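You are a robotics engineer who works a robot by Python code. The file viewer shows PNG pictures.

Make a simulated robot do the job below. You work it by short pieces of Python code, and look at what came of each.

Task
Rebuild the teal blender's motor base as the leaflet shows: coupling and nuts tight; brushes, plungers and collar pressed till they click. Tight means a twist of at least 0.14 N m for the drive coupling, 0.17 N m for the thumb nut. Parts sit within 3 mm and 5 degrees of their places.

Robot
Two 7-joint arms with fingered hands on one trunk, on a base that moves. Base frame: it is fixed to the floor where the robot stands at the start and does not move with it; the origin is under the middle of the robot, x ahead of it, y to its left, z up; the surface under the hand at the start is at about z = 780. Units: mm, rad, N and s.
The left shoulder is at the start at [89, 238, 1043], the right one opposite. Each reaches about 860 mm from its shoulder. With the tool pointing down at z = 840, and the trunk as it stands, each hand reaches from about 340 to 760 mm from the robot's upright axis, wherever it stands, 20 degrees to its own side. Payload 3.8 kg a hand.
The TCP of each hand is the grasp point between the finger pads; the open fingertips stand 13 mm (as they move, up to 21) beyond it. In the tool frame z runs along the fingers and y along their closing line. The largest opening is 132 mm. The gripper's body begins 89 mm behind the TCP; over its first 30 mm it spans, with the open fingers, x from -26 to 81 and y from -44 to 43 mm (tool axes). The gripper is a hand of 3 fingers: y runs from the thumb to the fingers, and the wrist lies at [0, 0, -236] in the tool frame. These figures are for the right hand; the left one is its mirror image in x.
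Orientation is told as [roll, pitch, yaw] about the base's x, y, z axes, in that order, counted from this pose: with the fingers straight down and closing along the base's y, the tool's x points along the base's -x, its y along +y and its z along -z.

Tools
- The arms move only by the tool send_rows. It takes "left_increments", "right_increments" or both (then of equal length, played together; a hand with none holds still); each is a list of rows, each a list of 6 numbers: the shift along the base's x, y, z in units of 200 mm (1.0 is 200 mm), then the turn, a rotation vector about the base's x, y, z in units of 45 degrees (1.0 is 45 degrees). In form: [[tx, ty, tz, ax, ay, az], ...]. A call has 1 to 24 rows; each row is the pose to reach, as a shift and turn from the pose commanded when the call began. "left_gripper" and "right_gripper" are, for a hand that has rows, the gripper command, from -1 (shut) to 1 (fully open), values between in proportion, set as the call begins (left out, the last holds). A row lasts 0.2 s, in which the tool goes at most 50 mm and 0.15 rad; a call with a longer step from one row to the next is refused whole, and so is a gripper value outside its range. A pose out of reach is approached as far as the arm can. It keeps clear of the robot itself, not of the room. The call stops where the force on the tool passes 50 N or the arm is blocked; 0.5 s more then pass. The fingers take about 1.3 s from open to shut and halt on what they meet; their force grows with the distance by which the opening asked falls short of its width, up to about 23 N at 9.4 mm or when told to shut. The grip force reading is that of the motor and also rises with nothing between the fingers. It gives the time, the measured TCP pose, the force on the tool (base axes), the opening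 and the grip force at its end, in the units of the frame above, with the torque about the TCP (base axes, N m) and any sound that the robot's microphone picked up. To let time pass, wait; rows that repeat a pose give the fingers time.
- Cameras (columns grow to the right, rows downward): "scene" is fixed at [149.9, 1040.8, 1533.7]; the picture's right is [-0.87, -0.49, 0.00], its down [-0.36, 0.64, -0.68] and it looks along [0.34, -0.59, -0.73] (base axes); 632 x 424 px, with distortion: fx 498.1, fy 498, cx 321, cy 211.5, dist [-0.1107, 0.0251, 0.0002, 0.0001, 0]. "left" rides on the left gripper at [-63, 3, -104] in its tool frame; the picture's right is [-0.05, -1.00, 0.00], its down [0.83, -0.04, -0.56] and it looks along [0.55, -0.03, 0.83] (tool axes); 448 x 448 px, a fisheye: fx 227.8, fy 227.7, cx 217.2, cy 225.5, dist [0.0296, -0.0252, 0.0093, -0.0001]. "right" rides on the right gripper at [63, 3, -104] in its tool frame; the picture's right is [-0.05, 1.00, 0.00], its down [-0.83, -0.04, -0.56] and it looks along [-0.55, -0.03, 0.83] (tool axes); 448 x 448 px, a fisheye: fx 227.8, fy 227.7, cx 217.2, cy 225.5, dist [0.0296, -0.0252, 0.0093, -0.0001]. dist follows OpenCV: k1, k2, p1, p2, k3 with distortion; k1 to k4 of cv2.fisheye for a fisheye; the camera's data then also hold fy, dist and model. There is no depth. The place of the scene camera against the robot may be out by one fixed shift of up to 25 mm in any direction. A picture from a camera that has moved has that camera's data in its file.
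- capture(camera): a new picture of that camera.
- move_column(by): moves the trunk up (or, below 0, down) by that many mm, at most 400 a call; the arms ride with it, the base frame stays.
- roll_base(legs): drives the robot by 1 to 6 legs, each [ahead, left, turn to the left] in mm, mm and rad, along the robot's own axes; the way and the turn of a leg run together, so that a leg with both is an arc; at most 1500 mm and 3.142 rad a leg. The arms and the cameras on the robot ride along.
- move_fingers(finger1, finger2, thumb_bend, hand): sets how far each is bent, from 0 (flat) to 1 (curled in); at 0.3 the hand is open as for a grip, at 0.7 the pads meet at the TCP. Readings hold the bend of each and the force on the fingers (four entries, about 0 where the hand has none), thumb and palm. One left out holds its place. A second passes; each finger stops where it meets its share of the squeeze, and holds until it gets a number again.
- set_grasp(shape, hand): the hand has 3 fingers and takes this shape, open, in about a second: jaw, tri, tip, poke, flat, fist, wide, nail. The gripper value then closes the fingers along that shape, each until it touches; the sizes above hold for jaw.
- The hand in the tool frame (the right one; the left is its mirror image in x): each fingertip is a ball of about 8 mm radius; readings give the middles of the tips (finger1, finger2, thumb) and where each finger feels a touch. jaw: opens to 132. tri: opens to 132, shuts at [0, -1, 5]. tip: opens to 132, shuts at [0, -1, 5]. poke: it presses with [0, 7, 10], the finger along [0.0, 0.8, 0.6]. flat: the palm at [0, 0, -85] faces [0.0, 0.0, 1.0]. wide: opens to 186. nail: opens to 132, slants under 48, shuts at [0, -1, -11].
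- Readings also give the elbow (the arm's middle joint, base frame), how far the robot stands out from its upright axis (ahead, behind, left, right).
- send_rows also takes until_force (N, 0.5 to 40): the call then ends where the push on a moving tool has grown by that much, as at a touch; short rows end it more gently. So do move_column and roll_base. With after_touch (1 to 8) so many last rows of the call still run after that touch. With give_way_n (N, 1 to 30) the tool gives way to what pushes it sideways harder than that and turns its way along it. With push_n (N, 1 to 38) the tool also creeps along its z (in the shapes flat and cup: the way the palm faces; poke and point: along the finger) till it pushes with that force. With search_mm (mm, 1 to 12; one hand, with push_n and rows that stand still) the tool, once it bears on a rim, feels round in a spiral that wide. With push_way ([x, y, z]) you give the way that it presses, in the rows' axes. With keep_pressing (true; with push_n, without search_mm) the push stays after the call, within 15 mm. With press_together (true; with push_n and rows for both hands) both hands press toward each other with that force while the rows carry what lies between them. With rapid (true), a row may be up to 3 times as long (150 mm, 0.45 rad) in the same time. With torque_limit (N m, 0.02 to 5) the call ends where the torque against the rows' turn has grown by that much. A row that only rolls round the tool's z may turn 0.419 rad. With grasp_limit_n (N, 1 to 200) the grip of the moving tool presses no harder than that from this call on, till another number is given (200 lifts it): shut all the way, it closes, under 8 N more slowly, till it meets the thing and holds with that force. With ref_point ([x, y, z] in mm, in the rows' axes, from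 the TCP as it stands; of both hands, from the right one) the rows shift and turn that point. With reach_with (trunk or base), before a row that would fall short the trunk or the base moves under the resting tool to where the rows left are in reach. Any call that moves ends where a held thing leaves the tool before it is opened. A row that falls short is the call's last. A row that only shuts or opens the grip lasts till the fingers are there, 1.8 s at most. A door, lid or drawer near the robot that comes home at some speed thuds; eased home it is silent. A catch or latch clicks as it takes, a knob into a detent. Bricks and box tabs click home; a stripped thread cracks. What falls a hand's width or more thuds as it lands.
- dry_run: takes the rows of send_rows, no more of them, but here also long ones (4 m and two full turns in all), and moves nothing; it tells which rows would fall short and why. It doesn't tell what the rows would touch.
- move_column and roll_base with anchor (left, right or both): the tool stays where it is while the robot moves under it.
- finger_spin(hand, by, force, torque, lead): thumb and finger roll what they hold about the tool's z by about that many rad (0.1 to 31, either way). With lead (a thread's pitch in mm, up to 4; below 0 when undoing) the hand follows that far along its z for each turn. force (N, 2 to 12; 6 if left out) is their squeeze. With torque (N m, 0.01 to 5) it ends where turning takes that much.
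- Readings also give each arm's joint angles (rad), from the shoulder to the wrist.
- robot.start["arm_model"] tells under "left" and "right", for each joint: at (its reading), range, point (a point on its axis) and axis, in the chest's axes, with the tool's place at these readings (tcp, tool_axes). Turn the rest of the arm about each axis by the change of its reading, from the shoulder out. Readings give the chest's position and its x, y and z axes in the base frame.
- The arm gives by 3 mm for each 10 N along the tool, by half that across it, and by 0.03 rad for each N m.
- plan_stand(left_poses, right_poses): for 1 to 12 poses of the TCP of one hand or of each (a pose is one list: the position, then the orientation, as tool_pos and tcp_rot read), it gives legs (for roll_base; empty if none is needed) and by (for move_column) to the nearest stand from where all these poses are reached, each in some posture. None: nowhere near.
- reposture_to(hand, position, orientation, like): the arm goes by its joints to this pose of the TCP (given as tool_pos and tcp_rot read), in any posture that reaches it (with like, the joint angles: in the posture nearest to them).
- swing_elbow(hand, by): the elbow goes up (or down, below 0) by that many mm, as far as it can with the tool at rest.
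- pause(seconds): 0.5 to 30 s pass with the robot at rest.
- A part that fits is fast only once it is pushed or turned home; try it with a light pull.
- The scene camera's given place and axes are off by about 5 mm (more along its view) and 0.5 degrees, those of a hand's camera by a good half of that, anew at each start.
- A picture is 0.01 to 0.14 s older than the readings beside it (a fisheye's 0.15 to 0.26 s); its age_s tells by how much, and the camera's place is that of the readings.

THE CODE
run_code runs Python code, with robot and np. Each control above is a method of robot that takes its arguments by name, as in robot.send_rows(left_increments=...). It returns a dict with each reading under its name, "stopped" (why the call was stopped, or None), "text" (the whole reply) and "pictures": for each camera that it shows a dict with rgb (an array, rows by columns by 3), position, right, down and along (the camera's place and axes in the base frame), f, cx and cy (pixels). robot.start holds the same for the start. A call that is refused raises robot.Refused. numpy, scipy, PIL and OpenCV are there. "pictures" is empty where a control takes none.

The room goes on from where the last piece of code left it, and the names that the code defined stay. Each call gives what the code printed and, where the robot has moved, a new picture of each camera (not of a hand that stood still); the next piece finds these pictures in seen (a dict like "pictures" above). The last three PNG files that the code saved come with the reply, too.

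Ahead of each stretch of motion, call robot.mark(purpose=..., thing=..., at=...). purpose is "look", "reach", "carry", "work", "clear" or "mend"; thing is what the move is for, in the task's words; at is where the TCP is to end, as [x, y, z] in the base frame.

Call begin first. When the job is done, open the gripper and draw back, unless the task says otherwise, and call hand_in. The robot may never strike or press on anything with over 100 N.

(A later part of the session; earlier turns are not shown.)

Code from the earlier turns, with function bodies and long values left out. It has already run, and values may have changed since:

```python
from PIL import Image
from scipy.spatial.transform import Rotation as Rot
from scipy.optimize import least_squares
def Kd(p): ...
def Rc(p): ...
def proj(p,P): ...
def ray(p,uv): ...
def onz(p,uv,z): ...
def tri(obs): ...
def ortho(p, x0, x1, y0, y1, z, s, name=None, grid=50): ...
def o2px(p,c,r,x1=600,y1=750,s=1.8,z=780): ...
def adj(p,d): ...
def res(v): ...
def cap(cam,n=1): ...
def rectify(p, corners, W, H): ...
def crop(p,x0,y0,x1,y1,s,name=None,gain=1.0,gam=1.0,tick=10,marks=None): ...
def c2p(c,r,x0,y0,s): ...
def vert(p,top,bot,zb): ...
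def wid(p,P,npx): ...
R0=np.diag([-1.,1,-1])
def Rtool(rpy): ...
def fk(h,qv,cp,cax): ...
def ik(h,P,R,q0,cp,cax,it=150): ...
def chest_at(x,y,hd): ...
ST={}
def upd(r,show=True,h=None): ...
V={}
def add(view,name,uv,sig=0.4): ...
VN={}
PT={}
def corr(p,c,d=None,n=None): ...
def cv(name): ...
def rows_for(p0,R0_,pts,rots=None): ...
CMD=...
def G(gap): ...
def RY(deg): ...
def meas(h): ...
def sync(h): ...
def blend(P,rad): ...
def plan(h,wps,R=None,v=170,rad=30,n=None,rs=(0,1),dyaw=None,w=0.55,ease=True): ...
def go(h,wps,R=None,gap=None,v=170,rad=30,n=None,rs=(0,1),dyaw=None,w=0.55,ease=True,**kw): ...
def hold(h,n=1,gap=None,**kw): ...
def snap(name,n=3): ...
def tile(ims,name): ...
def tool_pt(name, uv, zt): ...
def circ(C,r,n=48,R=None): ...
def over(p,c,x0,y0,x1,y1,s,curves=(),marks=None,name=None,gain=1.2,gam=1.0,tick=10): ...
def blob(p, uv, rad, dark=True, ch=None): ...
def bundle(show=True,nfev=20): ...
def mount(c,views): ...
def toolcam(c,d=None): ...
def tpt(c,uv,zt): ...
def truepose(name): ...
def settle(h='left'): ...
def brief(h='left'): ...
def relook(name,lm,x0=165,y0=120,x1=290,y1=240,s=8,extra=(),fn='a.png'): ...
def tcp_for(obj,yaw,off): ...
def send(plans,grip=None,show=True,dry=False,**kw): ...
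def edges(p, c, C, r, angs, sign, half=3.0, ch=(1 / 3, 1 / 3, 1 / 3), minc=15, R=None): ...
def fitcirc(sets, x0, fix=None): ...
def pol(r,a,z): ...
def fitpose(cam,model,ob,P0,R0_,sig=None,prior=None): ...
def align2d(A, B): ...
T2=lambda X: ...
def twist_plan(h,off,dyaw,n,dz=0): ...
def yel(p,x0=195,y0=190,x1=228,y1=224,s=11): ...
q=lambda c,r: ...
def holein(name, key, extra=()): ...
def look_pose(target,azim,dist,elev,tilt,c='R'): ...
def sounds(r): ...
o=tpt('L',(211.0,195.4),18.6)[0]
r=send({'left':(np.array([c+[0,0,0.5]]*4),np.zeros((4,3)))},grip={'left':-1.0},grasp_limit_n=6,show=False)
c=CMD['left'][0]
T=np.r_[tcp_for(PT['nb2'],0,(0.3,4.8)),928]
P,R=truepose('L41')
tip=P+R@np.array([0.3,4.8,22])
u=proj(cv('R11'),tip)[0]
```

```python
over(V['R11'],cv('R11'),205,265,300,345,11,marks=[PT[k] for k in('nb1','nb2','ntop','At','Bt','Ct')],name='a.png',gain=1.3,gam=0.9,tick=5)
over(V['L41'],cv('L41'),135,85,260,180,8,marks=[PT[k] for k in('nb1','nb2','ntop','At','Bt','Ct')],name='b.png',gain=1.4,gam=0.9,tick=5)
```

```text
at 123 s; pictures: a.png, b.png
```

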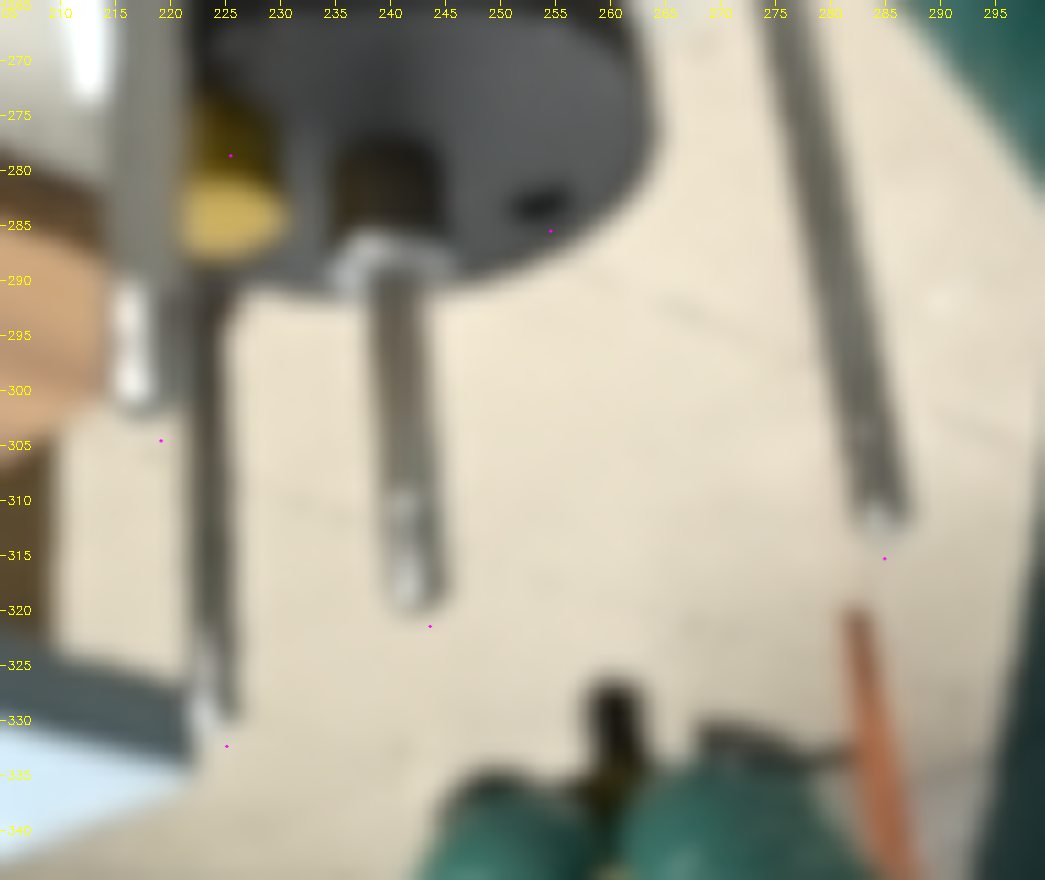

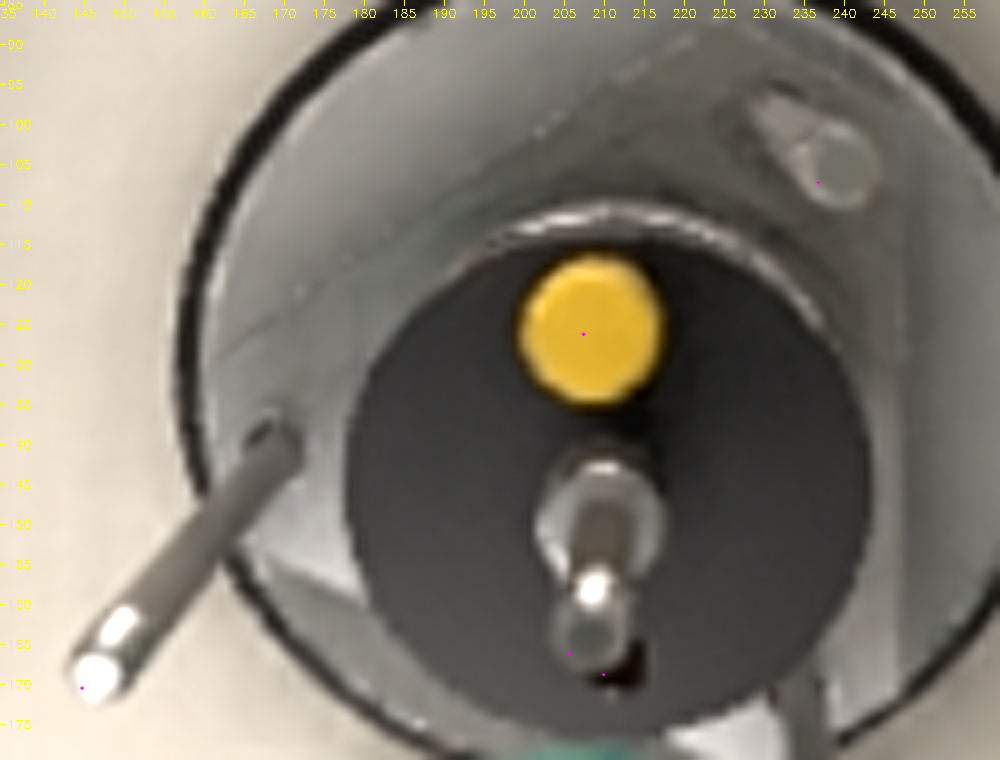

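```python
for k,uv in dict(At=(217.6,301.5),Bt=(223.9,330.0),Ct=(284.5,312.6),ntop=(242.3,319.0),nb2=(253.5,283.1),nb1=(224.3,275.7)).items(): add('R11',k,uv,0.4)
for k,uv in dict(At=(239.4,105.2),Bt=(146.3,169.0),ntop=(208.0,163.4),nb2=(211.4,167.3)).items(): add('L41',k,uv,0.35)
u,d=blob(V['L41'],proj(cv('L41'),PT['wash'])[0],5,ch=[1,0,0]); add('L41','wash',u,0.5)
bundle(['At','Bt','Ct','nb1','nb2','ntop'])
def ray_in_tool(rv,uv,lv):
    P,R=truepose(lv); c=cv(rv); return (c['position']-P)@R,ray(c,uv)[0]@R
o,d=ray_in_tool('R11',(260.3,326.9),'L41')
for z in(21,22,23): print(z,o+d*(z-o[2])/d[2])
RAYS=[(o,d)]
P,R=truepose('L41'); print(P,CMD['left'][0])
T=np.r_[tcp_for(PT['nb2'],46,(0.3,4.0))+(CMD['left'][0]-P)[:2]*0.5,922]
go('left',[T],R=RY(46),show=False,w=0.72); settle(); brief()
snap('L42'); snap('R12',8)
tile([over(V['R12'],cv('R11'),235,305,290,350,12,marks=[PT[k] for k in('nb1','nb2','ntop','At','Bt','Ct')],gain=1.3,gam=0.9,tick=5),crop(V['L42'],190,185,232,228,11,gain=1.5,gam=0.65,tick=5)],'a.png')
over(V['L42'],cv('L42'),135,85,310,220,6,marks=[PT[k] for k in('nb1','nb2','ntop','At','Bt','Ct')],name='b.png',gain=1.4,gam=0.9,tick=5)
```

```text
L [-0.51  0.15 -4.23] [-0.21 -0.01 -0.22]
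R [ 1.26  0.36 -4.64] [ 0.08  0.07 -0.17]
S [-0.82  1.74 18.99] [-0.31 -0.17  0.28]
rms 0.4583142297676229
At [458.28 504.23 897.58] {'L0': [0.1, -0.1], 'S0': [0.0, -0.8], 'L1': [0.0, -0.2], 'R1': [0.3, 0.1], 'L6': [-0.2, -0.2], 'L13': [0.0, 0.5], 'L12': [0.2, 0.1], 'L18': [0.0, -0.7], 'L25': [-0.0, -0.0], 'L26': [0.0, 0.1], 'L23': [0.2, -0.0], 'L24': [0.0, 0.1], 'L27': [0.0, -0.0], 'R11': [0.1, -0.0], 'L41': [-0.2, -0.0]}
Bt [415.64 561.24 897.67] {'L0': [0.4, 0.2], 'S0': [0.5, -1.7], 'L1': [0.0, 0.3], 'R1': [-0.1, 0.1], 'L6': [-0.3, 0.6], 'L13': [-0.0, -0.2], 'L12': [-0.1, 0.1], 'L18': [0.1, 0.0], 'R11': [0.1, 0.1], 'L41': [0.0, -0.3]}
Ct [387.66 496.12 897.67] {'L0': [0.3, -0.2], 'S0': [1.4, -1.9], 'L1': [0.4, -0.0], 'R1': [-0.3, -0.5], 'L13': [0.0, -0.3], 'L18': [-0.2, 0.4], 'R11': [-0.2, 0.1]}
nb1 [438.8  522.35 854.78] {'L18': [0.1, 0.1], 'L23': [-0.1, -0.0], 'R11': [0.1, 0.2]}
nb2 [402.91 518.82 854.78] {'L18': [-0.0, -0.1], 'L25': [0.1, 0.5], 'R11': [0.0, -0.0], 'L41': [0.1, -0.0]}
ntop [420.9  520.69 900.15] {'L18': [-0.0, 0.8], 'L24': [-0.2, -0.4], 'L25': [-0.0, -0.3], 'L26': [-0.0, -0.2], 'L27': [-0.2, -0.3], 'R11': [-0.0, -0.1], 'L41': [-0.1, 0.6]}
21 [-1.2   2.66 21.  ]
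22 [ 0.64  4.69 22.  ]
23 [ 2.48  6.72 23.  ]
[401.97 513.26 928.45] [402.81 514.17 928.  ]
  left [406.6, 515.5, 920.2] cmd [406.41 516.71 922.  ] F [0.9, -0.1, 0.7] gap 2.3 ff [2.1, 2.6, 0.1, 0.0, 4.0, 0.1] stop None t 125.9
at 126 s; pictures: scene, left, a.png, b.png
```

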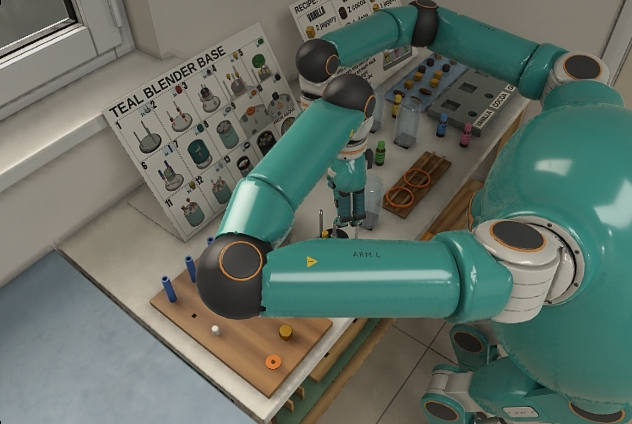

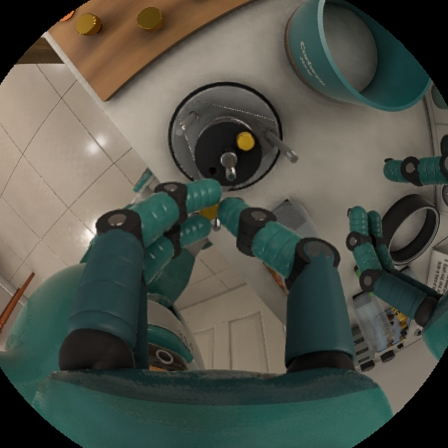

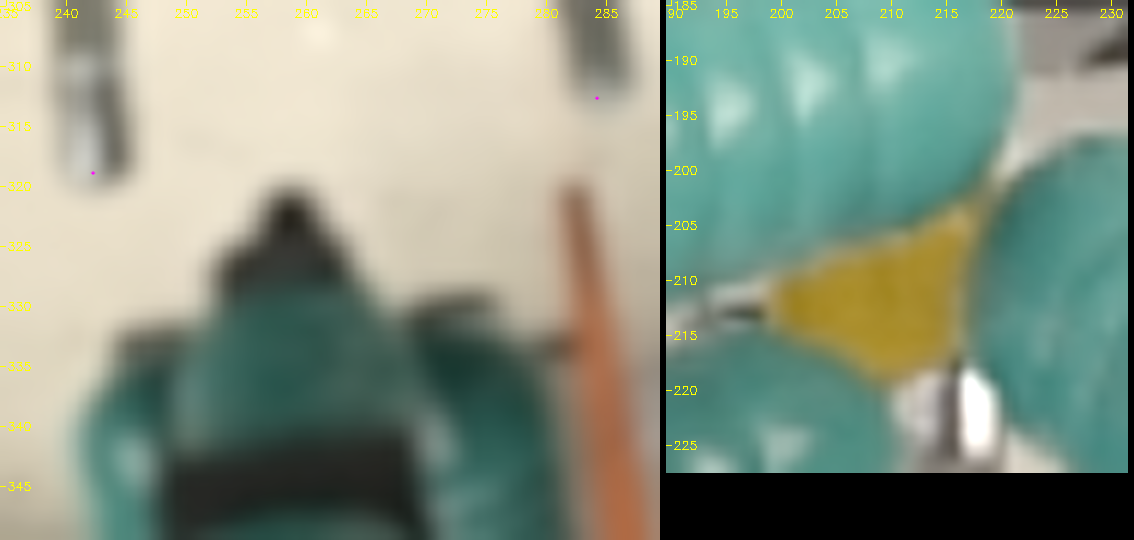

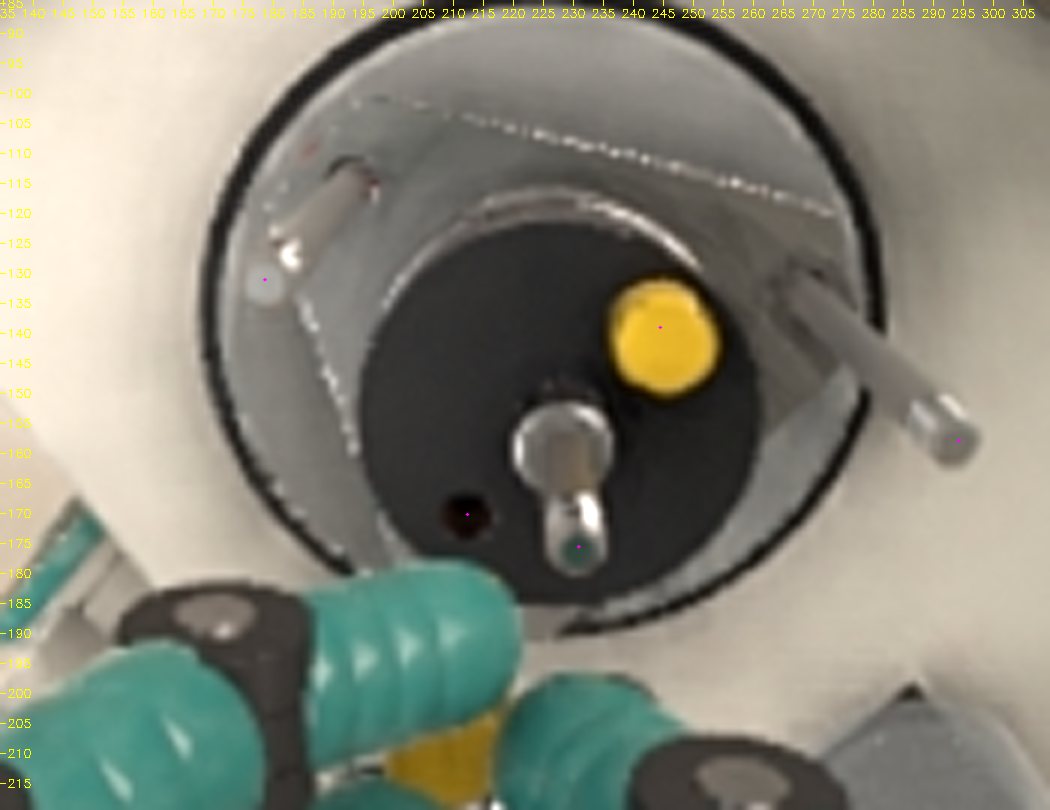

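```python
def pnp(name,ob,sig=0.35,ps=1.0,rs=0.002):
    # pose of one view from known points
    for k,uv in ob.items(): add(name,k,uv,sig)
    ks=list(ob); X=np.array([PT[k] for k in ks]); U=np.array([ob[k] for k in ks],float)
    f=lambda n:np.r_[((proj(corr(V[name],name[0],None,n),X)-U)/sig).ravel(),n[:3]/ps,n[3:]/rs]
    s=least_squares(f,np.zeros(6),x_scale=[1,1,1,.002,.002,.002],loss='soft_l1',f_scale=2); VN[name]=s.x
    print(name,'pnp',s.x[:3],np.degrees(s.x[3:]),(s.fun[:-6]*sig).round(1))
    return truepose(name)
P,R=pnp('L42',dict(At=(293.5,157.7),Bt=(178.6,132.0),ntop=(230.5,176.0),nb2=blob(V['L42'],(212.1,170.4),6.5)[0]))
RAYS.append(ray_in_tool('R11',(258.7,320.8),'L42'))
def meet(rays):
    A=sum(np.eye(3)-np.outer(d,d) for o,d in rays); b=sum((np.eye(3)-np.outer(d,d))@o for o,d in rays); X=np.linalg.solve(A,b)
    return X,[np.linalg.norm(np.cross(X-o,d)) for o,d in rays]
TIP,e=meet(RAYS); print(TIP,e); o,d=RAYS[1]; print([o+d*(z-o[2])/d[2] for z in(21,22,23)])
print(P,'hole',(PT['nb2']-P)@R,'shaft',(PT['ntop']-P)@R)
```

```text
L42 pnp [0.47 0.21 0.78] [-0.01 -0.01 -0.07] [ 0.1  0.5 -0.1 -0.3  0.1 -0.2 -0.1  0.1]
[ 0.69  4.65 22.37] [np.float64(0.35558326086499403), np.float64(0.3555832608649964)]
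[array([ 0.95,  0.23, 21.  ]), array([ 0.78,  2.75, 22.  ]), array([ 0.61,  5.27, 23.  ])]
[406.23 515.41 922.68] hole [-0.26  4.71 67.9 ] shaft [-14.03  -6.9   22.5 ]
at 126 s; pictures: none, as the robot has not moved
```

```python
PT['cap1']=PT['nb1']+[0,0,10.0]
ax=CMD['left'][0]+(PT['nb2']-P); T=np.r_[tcp_for(ax,44.5,TIP[:2]),881]
go('left',[[T[0],T[1],905],T],R=RY(44.5),rs=(0,0.5),v=70,rad=10,show=False); settle(); brief()
snap('L43'); snap('R13',6)
tile([over(V['L43'],cv('L43'),140,130,340,270,5,marks=[PT[k] for k in('cap1','nb2','ntop','At','Bt','Ct')],gain=1.4,gam=0.9),crop(V['R13'],240,270,270,305,14,gain=1.8,gam=0.8,tick=5)],'a.png')
```

```text
left [406.1, 515.2, 880.5] cmd [406.84 517.3  881.  ] F [-1.0, -0.1, -0.4] gap 2.3 ff [2.0, 2.5, 0.0, 0.0, 3.9, 0.1] stop None t 127.5
at 127 s; pictures: scene, left, a.png
```

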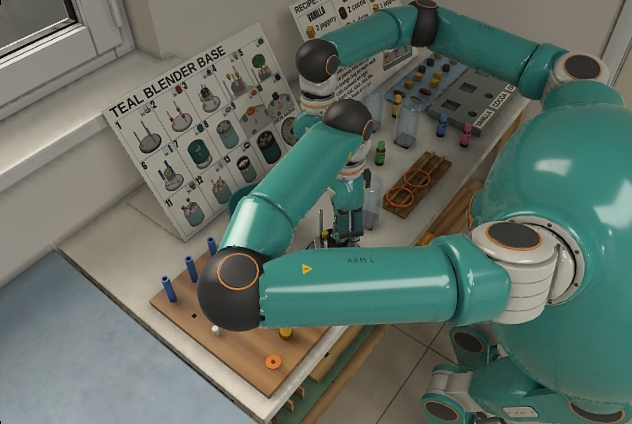

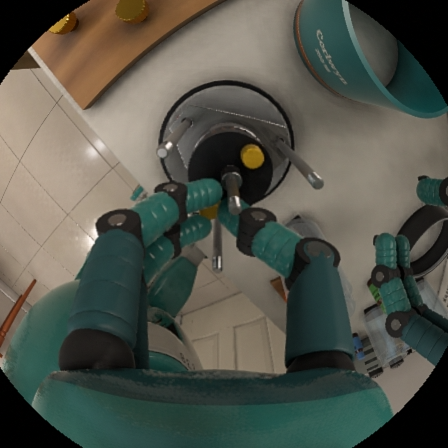

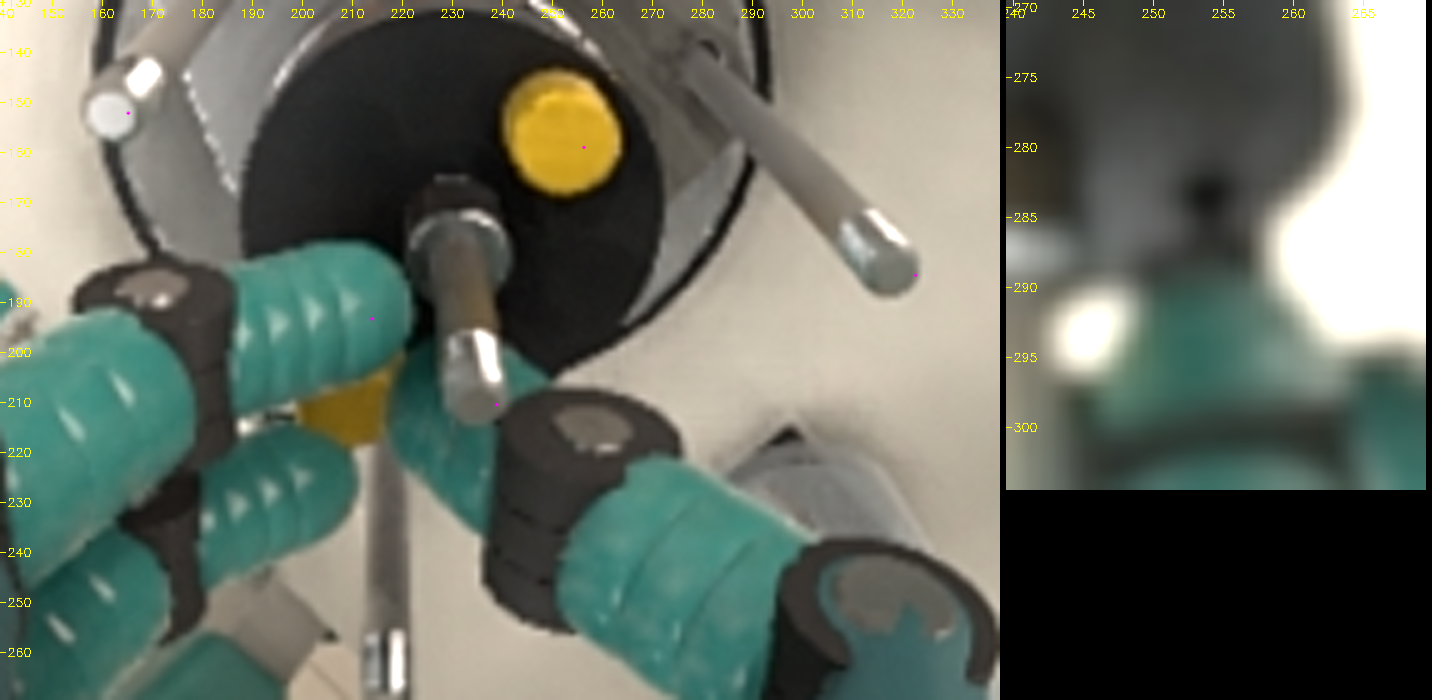

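```python
q=lambda c,r:c2p(c,r,140,130,5)
P,R=pnp('L43',dict(At=q(888,269),Bt=q(111,116),ntop=q(473,399)),ps=1.5)
h=(PT['nb2']-P)@R; print(P,'hole',h,'shaft',(PT['ntop']-P)@R, 'cap1',proj(cv('L43'),PT['cap1']),q(565,143))
dd=np.r_[h[:2]-TIP[:2],0]; print(dd)
xy=(CMD['left'][0]+RY(44.5)@dd)[:2]
r=go('left',[[*xy,879.5],[*xy,870]],n=6,ease=False,rad=0.5,until_force=2,show=False); brief(); print(sounds(r),r.get('left_touch'))
```

```text
L43 pnp [ 1.82 -0.84  1.9 ] [-0.03 -0.03 -0.06] [-0.   0.3 -0.  -0.3  0.1  0. ]
[406.66 516.09 882.51] hole [ 0.75  4.56 27.74] shaft [-13.36  -6.71 -17.65] cap1 [[252.36 158.83]] [252.6 158.2]
[ 0.05 -0.09  0.  ]
  left [407.0, 515.4, 869.6] cmd [406.87 517.19 870.  ] F [-1.3, -1.3, 0.3] gap 2.6 ff [2.5, 2.6, 0.0, 0.0, 5.1, 0.0] stop None t 129.0
[] [[-6.1, 4.0, 5.4], [6.1, 8.2, 5.6], [-0.9, -3.2, 4.5]]
at 129 s; pictures: scene, left
```

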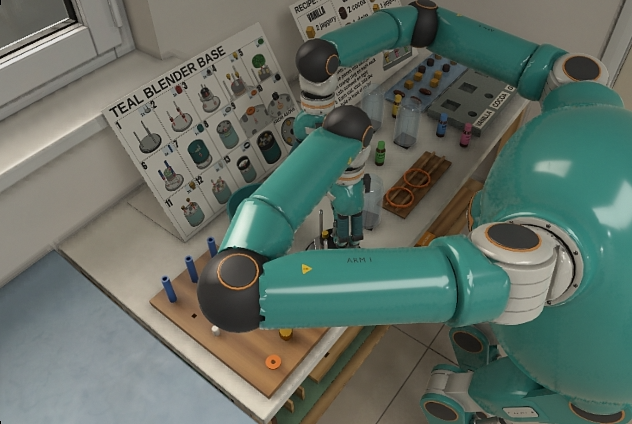

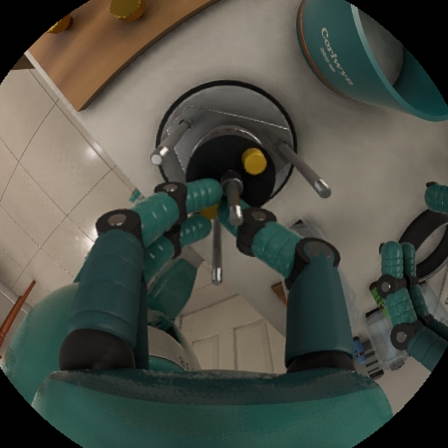

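```python
robot.mark(purpose='work',thing='brush',at=[*xy,866])
r=go('left',[[*xy,862]],n=6,ease=False,until_force=12,grasp_limit_n=9,show=False); brief(); print(sounds(r),r.get('left_touch'))
```

```text
left [408.7, 514.0, 866.8] cmd [406.87 517.19 866.8 ] F [1.0, -1.3, 1.7] gap 3.4 ff [5.2, 3.7, 0.0, 0.0, 8.8, 0.0] stop stopped in row 6 (left hand): the force on the tool changed by as much as was asked; the commanded pose now lies on the row's line, as far along as the tool got t 130.9
['heard: snap'] [[-9.1, 3.8, 3.7], [6.2, 8.6, 4.3], [-0.8, -2.4, 3.5]]
at 131 s; pictures: scene
```

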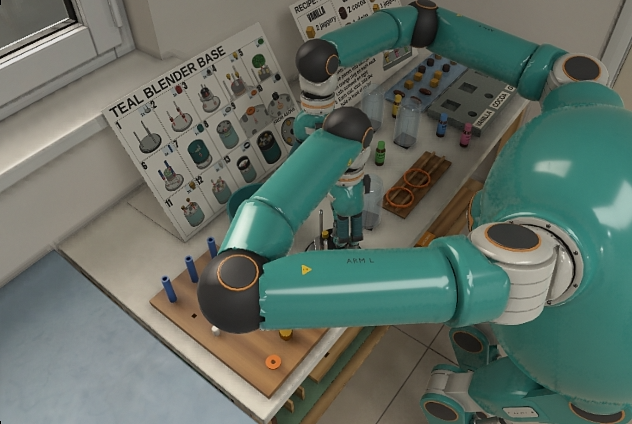

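```python
c=CMD['left'][0]
r=go('left',[[c[0],c[1],870.8]],n=3,show=False); brief(); print(sounds(r))
robot.mark(purpose='clear',thing='brush',at=[c[0],c[1],935])
r=hold('left',1,gap=24,show=False); brief(); print(sounds(r))
snap('L44',2)
tile([crop(V['R3'],170,180,260,290,6,gain=1.3),crop(V['R1'],105,225,165,315,7,gain=1.3),crop(V['R0'],255,245,320,315,7,gain=1.3)],'a.png')
crop(V['L44'],150,130,300,260,6,'b.png',gain=1.4)
```

```text
left [407.8, 516.5, 869.3] cmd [406.87 517.19 870.8 ] F [1.0, -1.0, -4.8] gap 2.8 ff [3.5, 3.5, 0.0, 0.0, 5.3, 0.0] stop None t 131.7
[]
  left [407.8, 516.4, 869.0] cmd [406.87 517.19 870.8 ] F [0.6, 0.7, -0.2] gap 25.7 ff [0.0, 0.1, 0.0, 0.0, 0.1, 0.1] stop None t 134.1
[]
at 134 s; pictures: scene, left, a.png, b.png
```

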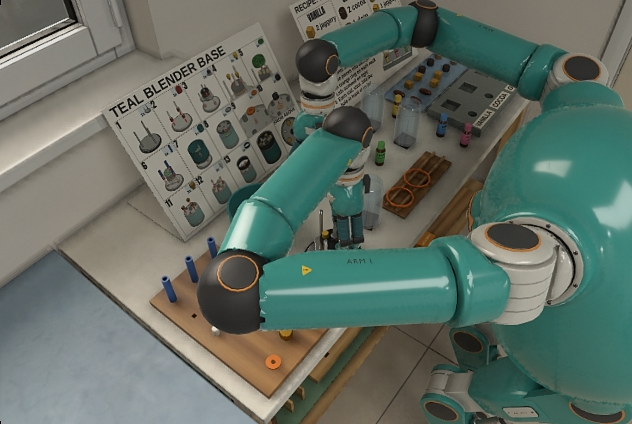

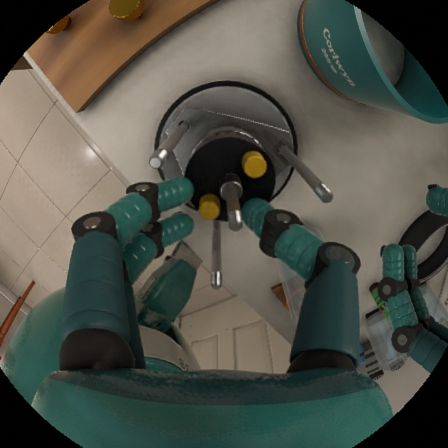

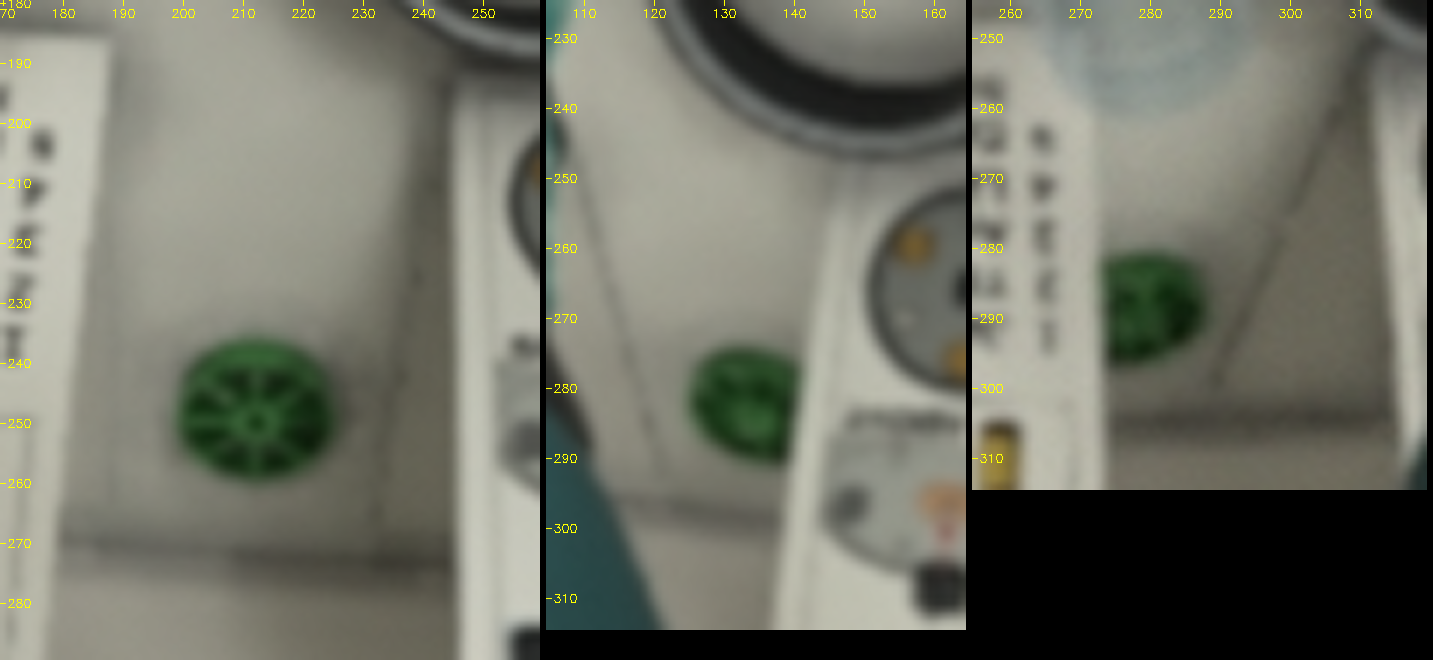

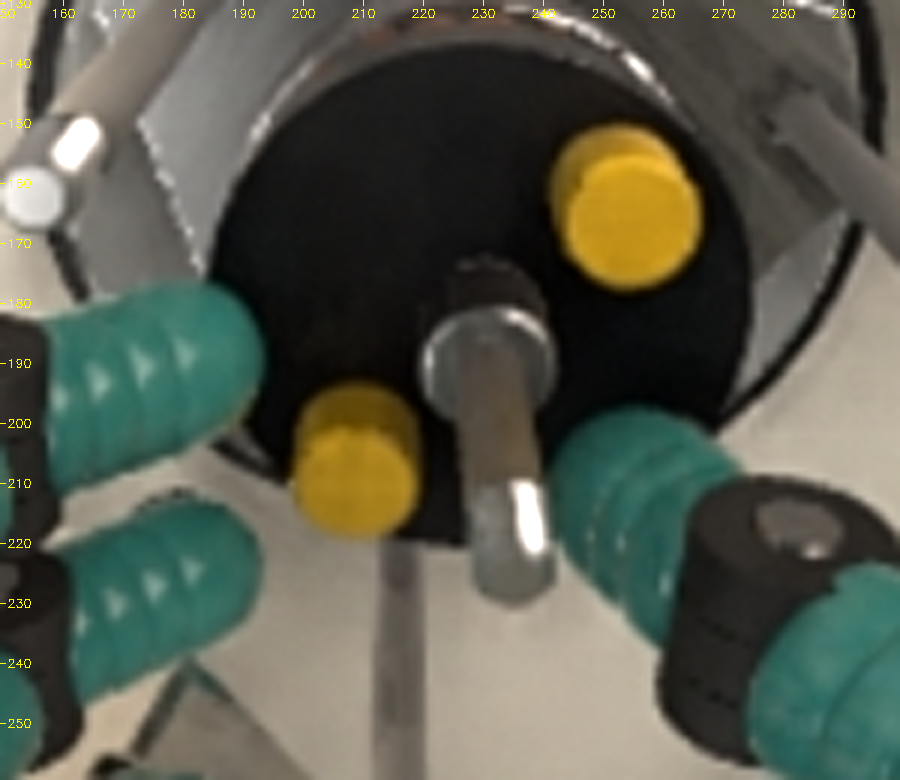

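```python
c3=cv('R3'); c0=cv('S0')
print('fan',tri([(c3,np.array([212.2,249.9])),(cv('R1'),np.array([135,284.3])),(cv('R0'),np.array([278,289.8]))]))
for z in(781,790,795): print(z,onz(c3,[[212.2,249.9],[198.7,248.5],[225.3,248.5],[212,235.6],[212,260]],z))
BL=onz(c0,[185,241.6],781)[0]; BR=onz(c0,[313.6,142.6],781)[0]; print('leaflet bottom',BL,BR,onz(c3,[245,193],781))
e=(BR-BL)/np.linalg.norm(BR-BL)
def onplane(c,uv,P0,n): r=ray(c,uv)[0]; return c['position']+r*np.dot(P0-c['position'],n)/np.dot(r,n)
print('leaflet top',onplane(c0,[101.2,110.6],BL,e),onplane(c0,[258.2,21.2],BR,e))
RB=onz(c3,[187.7,186],781)[0]; print('recipe corner',RB,onz(c0,[335.5,118],781),'top',onplane(c0,[289,2],RB,e),onplane(c3,[171,370],RB,e))
print('wall base',onz(c3,[[180,271],[212,272.5],[244,274]],781),'support',onz(c3,[[232,267],[238,215],[187.5,250]],781))
crop(V['S0'],230,0,350,130,8,'a.png',gain=1.3)
crop(V['R3'],140,260,300,380,7,'b.png',gain=1.3)
```

```text
fan (array([778.83, 143.6 , 790.7 ]), [array([ 0.4, -0.2]), array([-0.1, -0.3]), array([-0.2,  0.4])])
781 [[787.4  142.14 781.  ]
 [782.17 113.47 781.  ]
 [784.93 170.36 781.  ]
 [749.37 144.15 781.  ]
 [816.65 139.81 781.  ]]
790 [[779.95 142.78 790.  ]
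 [774.85 114.79 790.  ]
 [777.54 170.33 790.  ]
 [742.83 144.74 790.  ]
 [808.5  140.5  790.  ]]
795 [[775.81 143.13 795.  ]
 [770.78 115.53 795.  ]
 [773.43 170.31 795.  ]
 [739.19 145.07 795.  ]
 [803.98 140.89 795.  ]]
leaflet bottom [707.66 623.17 781.  ] [641.1  221.11 781.  ] [[656.19 210.6  781.  ]]
leaflet top [ 871.4   596.06 1029.63] [ 796.54  195.38 1048.51]
recipe corner [636.87 107.19 781.  ] [[643.15 105.47 781.  ]] top [ 786.98   82.34 1051.86] [ 863.     69.76 1015.99]
wall base [[848.74  62.35 781.  ]
 [856.28 137.21 781.  ]
 [865.77 212.36 781.  ]] support [[840.78 184.13 781.  ]
 [702.75 197.48 781.  ]
 [785.34  88.73 781.  ]]
at 134 s; pictures: a.png, b.png
```

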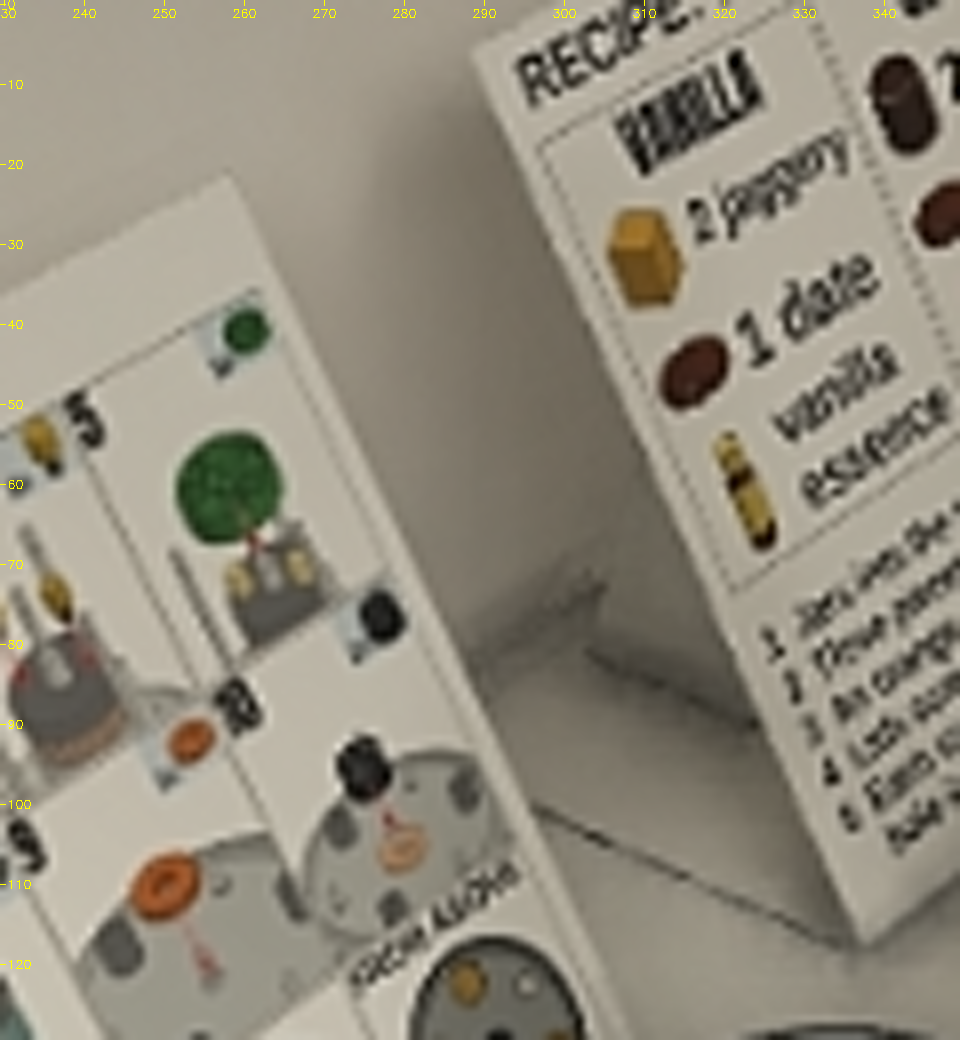

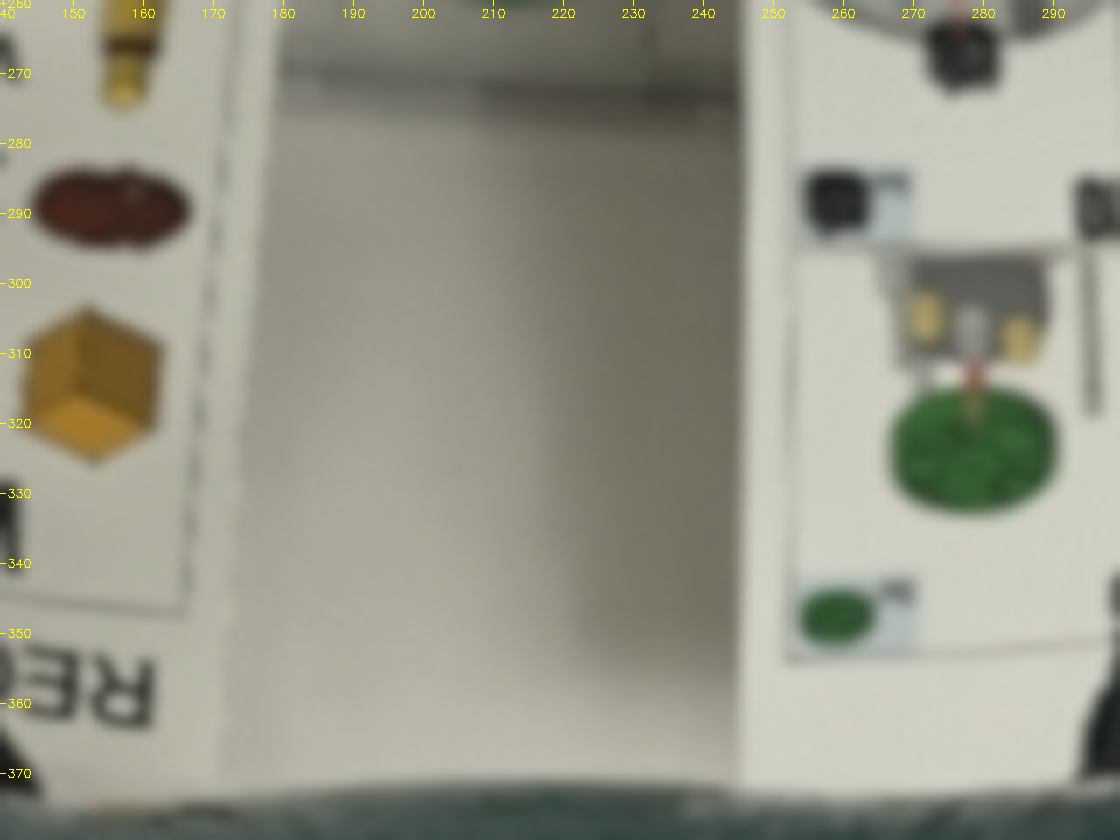

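```python
ims=[crop(V[v],30,165,400,385,2,gain=1.6,tick=20) for v in('L1','L14','L15','L44','L42')]
Image.fromarray(np.vstack([np.hstack(ims[:2]),np.hstack(ims[2:4])])).save('a.png')
tile([crop(V['R6'],165,270,305,385,6,gain=1.6),],'b.png')
Image.fromarray(ims[4]).save('c.png')
```

```text
at 134 s; pictures: a.png, b.png, c.png
```

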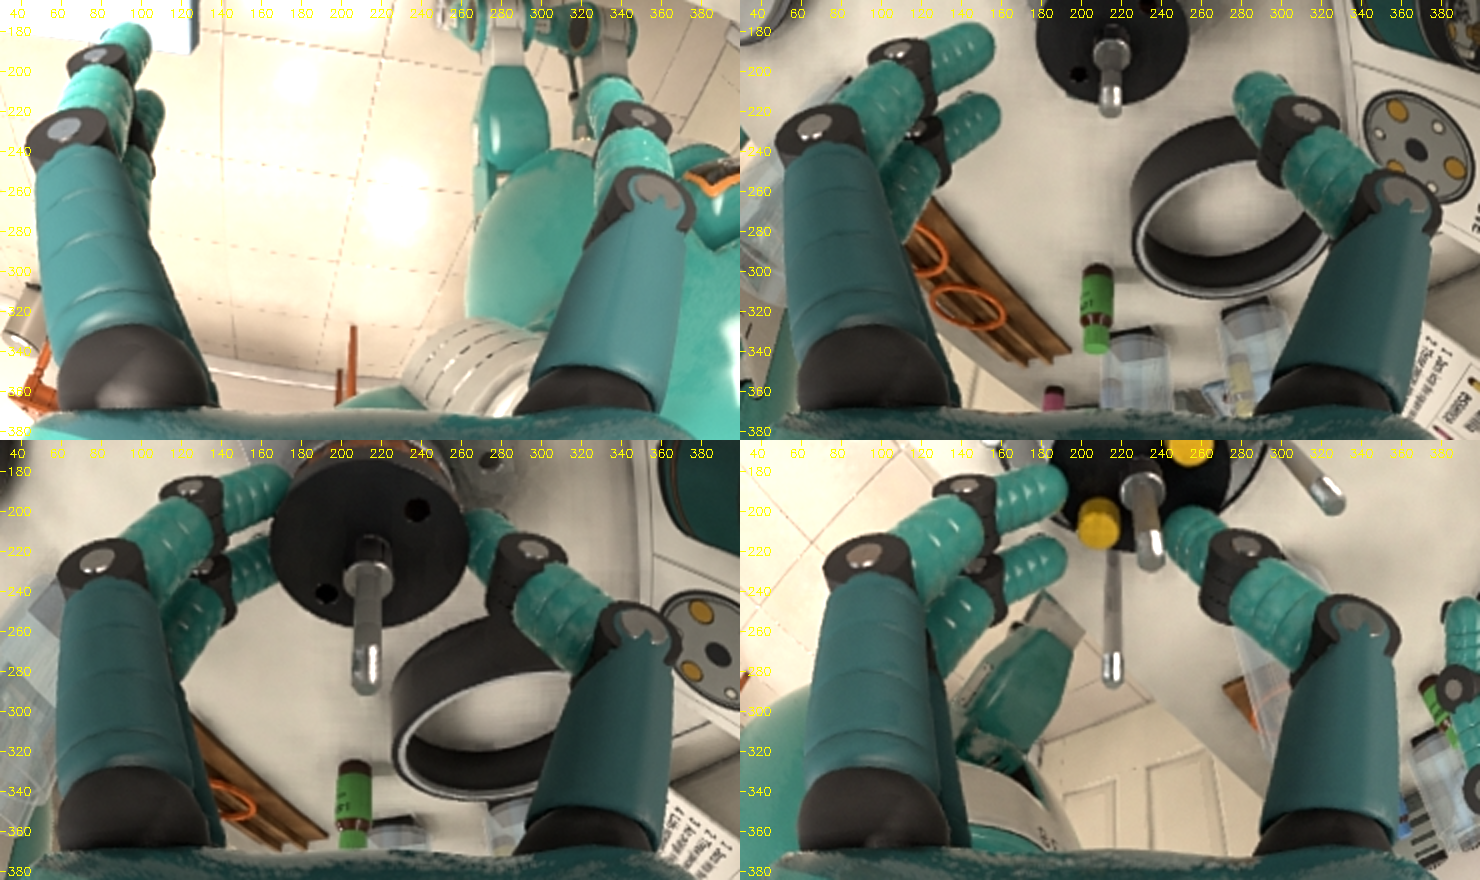

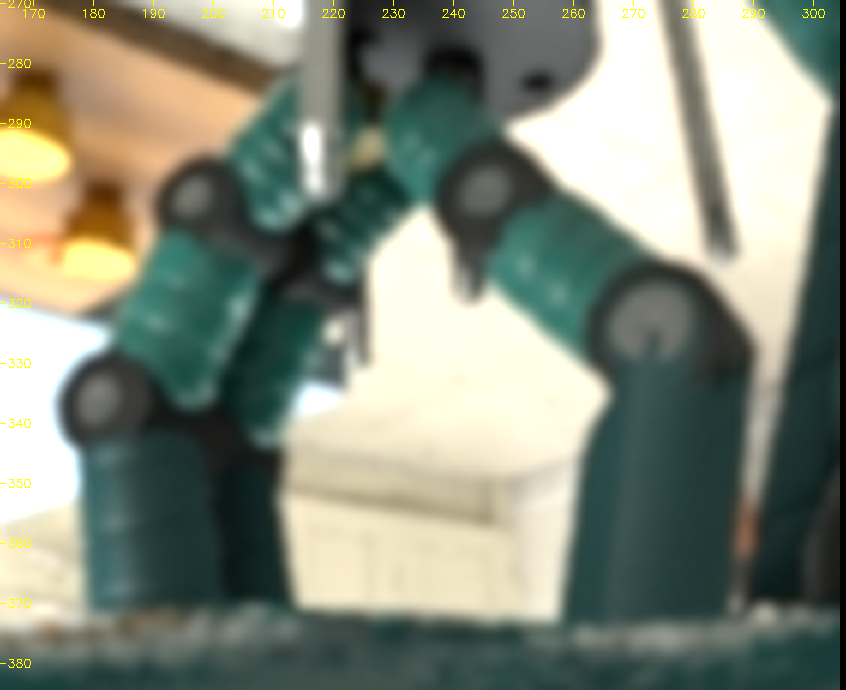

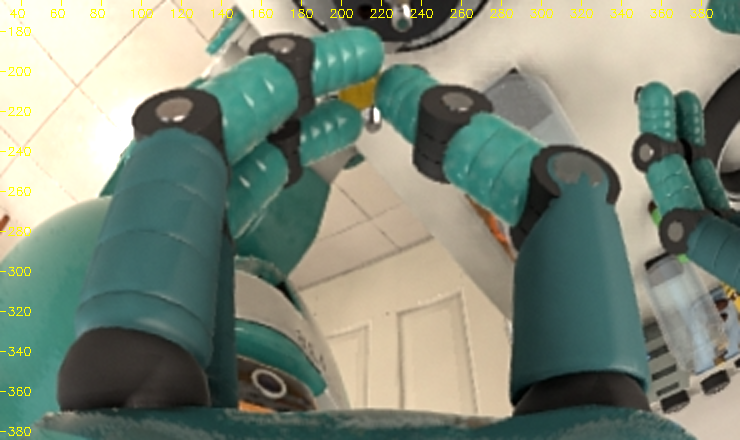

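```python
k=toolcam('L')
def onx(uv,x): d=ray(k,uv)[0]; return k['position']+d*(x-k['position'][0])/d[0]
JP={132:[(78,192.5),(62,229),(351.5,222),(358,259)],68:[(108,190),(66,228.5),(311,221),(358,260.5)],46.8:[(124,188),(78,225.5),(297,219),(348,258)],25.7:[(141.5,187),(93,223),(280,217),(339,256.5)],2.3:[(171,186),(117,219),(259,215.5),(318,250)]}
for g,u in JP.items(): print(g,[onx(a,x)[1:] for a,x in zip(u,(-20.5,-21.5,-9.5,-10.5))])
P,R=truepose('L27'); P31=meas('left')[0]
for nm,uv,ul in(('f1d',(196.3,302),(171,186)),('f1m',(181,336),(117,219)),('td',(245.5,301),(259,215.5)),('tm',(272.5,322.5),(318,250))):
    o,d=ray_in_tool('R11',uv,'L31'); print(nm,meet([(o,d),(k['position'],ray(k,ul)[0])]))
print('mid disc radius',onx((96,222),-21.5),onx((139,222),-21.5),'base',onx((59,360),-12),onx((135,360),-12))
print(robot.plan_stand(right_poses=[[778,143,800,0,-0.3,0]])['text'],robot.plan_stand(right_poses=[[778,143,800,0,0,0]])['text'],robot.plan_stand(right_poses=[[790,143,800,0,-0.6,0]])['text'])
```

```text
132 [array([ 69.04, -19.09]), array([ 57.71, -50.56]), array([-71.31, -16.33]), array([-57.58, -47.22])]
68 [array([ 53.28, -16.31]), array([ 56.08, -50.1 ]), array([-45.62, -17.85]), array([-57.07, -48.15])]
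46.8 [array([ 45.74, -13.95]), array([ 51.87, -47.81]), array([-38.34, -16.73]), array([-52.62, -46.53])]
25.7 [array([ 37.27, -12.55]), array([ 46.34, -45.73]), array([-29.68, -15.77]), array([-48.51, -45.58])]
2.3 [array([ 23.28, -10.63]), array([ 37.8 , -42.41]), array([-19.18, -15.45]), array([-40.07, -41.61])]
f1d (array([-20.26,  23.86,  -9.46]), [np.float64(0.44918307168483274), np.float64(0.4491830716848566)])
f1m (array([-20.46,  38.69, -40.79]), [np.float64(0.06014736886566607), np.float64(0.06014736886568361)])
td (array([ -8.75, -19.43, -14.04]), [np.float64(0.1148174133250294), np.float64(0.11481741332504156)])
tm (array([ -9.45, -40.86, -40.07]), [np.float64(0.211582857395001), np.float64(0.21158285739500574)])
mid disc radius [-21.5   45.41 -44.99] [-21.5   28.82 -43.69] base [-12.    40.22 -92.72] [-12.    20.24 -87.95]
legs: [[75.0, 0.0, 0.0]]
by: 0.0 legs: [[150.0, 0.0, 0.0]]
by: 0.0 legs: [[75.0, 0.0, 0.0]]
by: 0.0
at 134 s; pictures: scene
```

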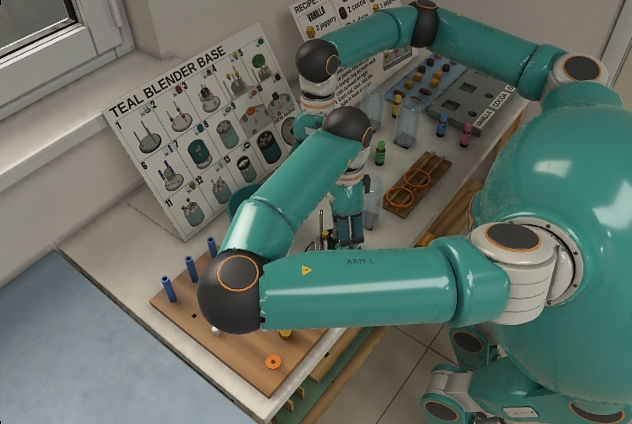

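```python
def scan(p,ys,xlo,xhi,sign):
    g=p['flt'].mean(2) if 'flt' in p else p['rgb'].mean(2); out=[]
    for y in ys:
        a,b=(xlo(y),xhi(y)); w=g[y-1:y+2,int(a):int(b)].mean(0); d=sign*np.gradient(w); k=np.argmax(d)
        if 0<k<len(d)-1 and d[k]>1.5:
            out.append((int(a)+k+0.5*(d[k-1]-d[k+1])/(d[k-1]-2*d[k]+d[k+1]),y))
    return np.array(out)
eL3=scan(V['R3'],range(205,366,5),lambda y:240,lambda y:251,1)
eR3=scan(V['R3'],range(192,335,5),lambda y:187.7-(y-186)*0.095-5,lambda y:187.7-(y-186)*0.095+6,-1)
eL1=scan(V['R1'],range(305,365,5),lambda y:132,lambda y:146,1); eL1=np.r_[scan(V['R1'],range(254,272,4),lambda y:138,lambda y:150,1),eL1]
eR0=scan(V['R0'],range(215,365,6),lambda y:268,lambda y:279,-1)
eL0=scan(V['R0'],range(258,300,5),lambda y:307,lambda y:319,1)
eRS=np.array([c2p(*a,230,0,8) for a in[(472,55),(560,255),(660,480),(760,715),(858,945)]])
eLS=np.array([c2p(*a,230,0,8) for a in[(232,175),(340,390),(450,620),(560,860),(630,1015)]])
def fitline(sets,x0):
    def res(x):
        A=np.array([x[0],x[1],781]); B=np.array([x[2],x[3],1050]); r=[]
        for c,uv in sets:
            n=np.cross(A-c['position'],B-c['position']); n/=np.linalg.norm(n); r.append(ray(c,uv)@n*c['f'])
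        return np.concatenate(r)
    s=least_squares(res,x0,loss='soft_l1',f_scale=0.5); return s.x,np.sqrt(np.mean(s.fun**2))
xl,e1=fitline([(cv('R3'),eL3),(cv('R1'),eL1),(cv('R0'),eL0),(cv('S0'),eLS)],[650,210,797,195]); print(xl,e1)
xr,e2=fitline([(cv('R3'),eR3),(cv('R0'),eR0),(cv('S0'),eRS)],[640,106,787,85]); print(xr,e2)
U=np.array([np.cos(np.radians(-6.6)),np.sin(np.radians(-6.6))]); W=np.array([-U[1],U[0]]); F=np.array([778.,143])
for nm,x in(('leaflet',xl),('recipe',xr)): print(nm,[(round((x[i:i+2]-F)@U,1),round((x[i:i+2]-F)@W,1)) for i in(0,2)])
Rt=lambda yaw,t:Rot.from_euler('z',yaw,degrees=True).as_matrix()@Rot.from_euler('y',-t,degrees=True).as_matrix()@R0
for t in(10,20,30,40):
    print(t,robot.plan_stand(right_poses=[[770,144,803,*Rot.from_matrix(Rt(-6.6,t)@R0.T).as_euler('xyz')]])['text'])
cp,cax=np.array(ST['chest position']),ST['chest axes']
for t in(0,10,20,30,40):
    qv,ep,er,pts,mg=ik('right',np.array([770,144,803.]),Rt(-6.6,t),[2.0,0.6,-1.0,1.0,1.8,-1.2,0],cp,cax,120); print(t,qv,round(ep,1),round(er,3),pts[3],round(mg,2))
```

```text
[645.33 209.81 800.97 190.3 ] 0.7620593982646078
[629.36 110.6  784.05  90.18] 0.31924575713781744
leaflet [(np.float64(-139.5), np.float64(51.1)), (np.float64(17.4), np.float64(49.6))]
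recipe [(np.float64(-143.9), np.float64(-49.3)), (np.float64(12.1), np.float64(-51.8))]
10 legs: [[150.0, 0.0, 0.0]]
by: 0.0
20 legs: [[75.0, 0.0, 0.0]]
by: 0.0
30 legs: [[75.0, 0.0, 0.0]]
by: 0.0
40 legs: []
by: 0.0
0 [ 1.98  0.52 -1.21  0.2   1.47 -1.54 -1.35] 15.0 0.007 [ 455.96  143.3  1050.26] 0.17
10 [ 1.89  0.77 -1.23  0.76  1.44 -1.4  -1.04] 0.0 0.0 [ 444.11   59.2  1044.43] 0.61
20 [ 1.83  0.92 -1.24  1.11  1.3  -1.26 -0.82] 0.0 0.0 [ 426.83   11.76 1040.88] 0.75
30 [ 1.76  1.   -1.23  1.34  1.1  -1.16 -0.62] 0.0 0.0 [ 411.41  -17.22 1033.08] 0.85
40 [ 1.69  1.05 -1.22  1.5   0.85 -1.09 -0.43] 0.0 0.0 [ 398.18  -36.41 1021.8 ] 0.92
at 134 s; pictures: scene
```

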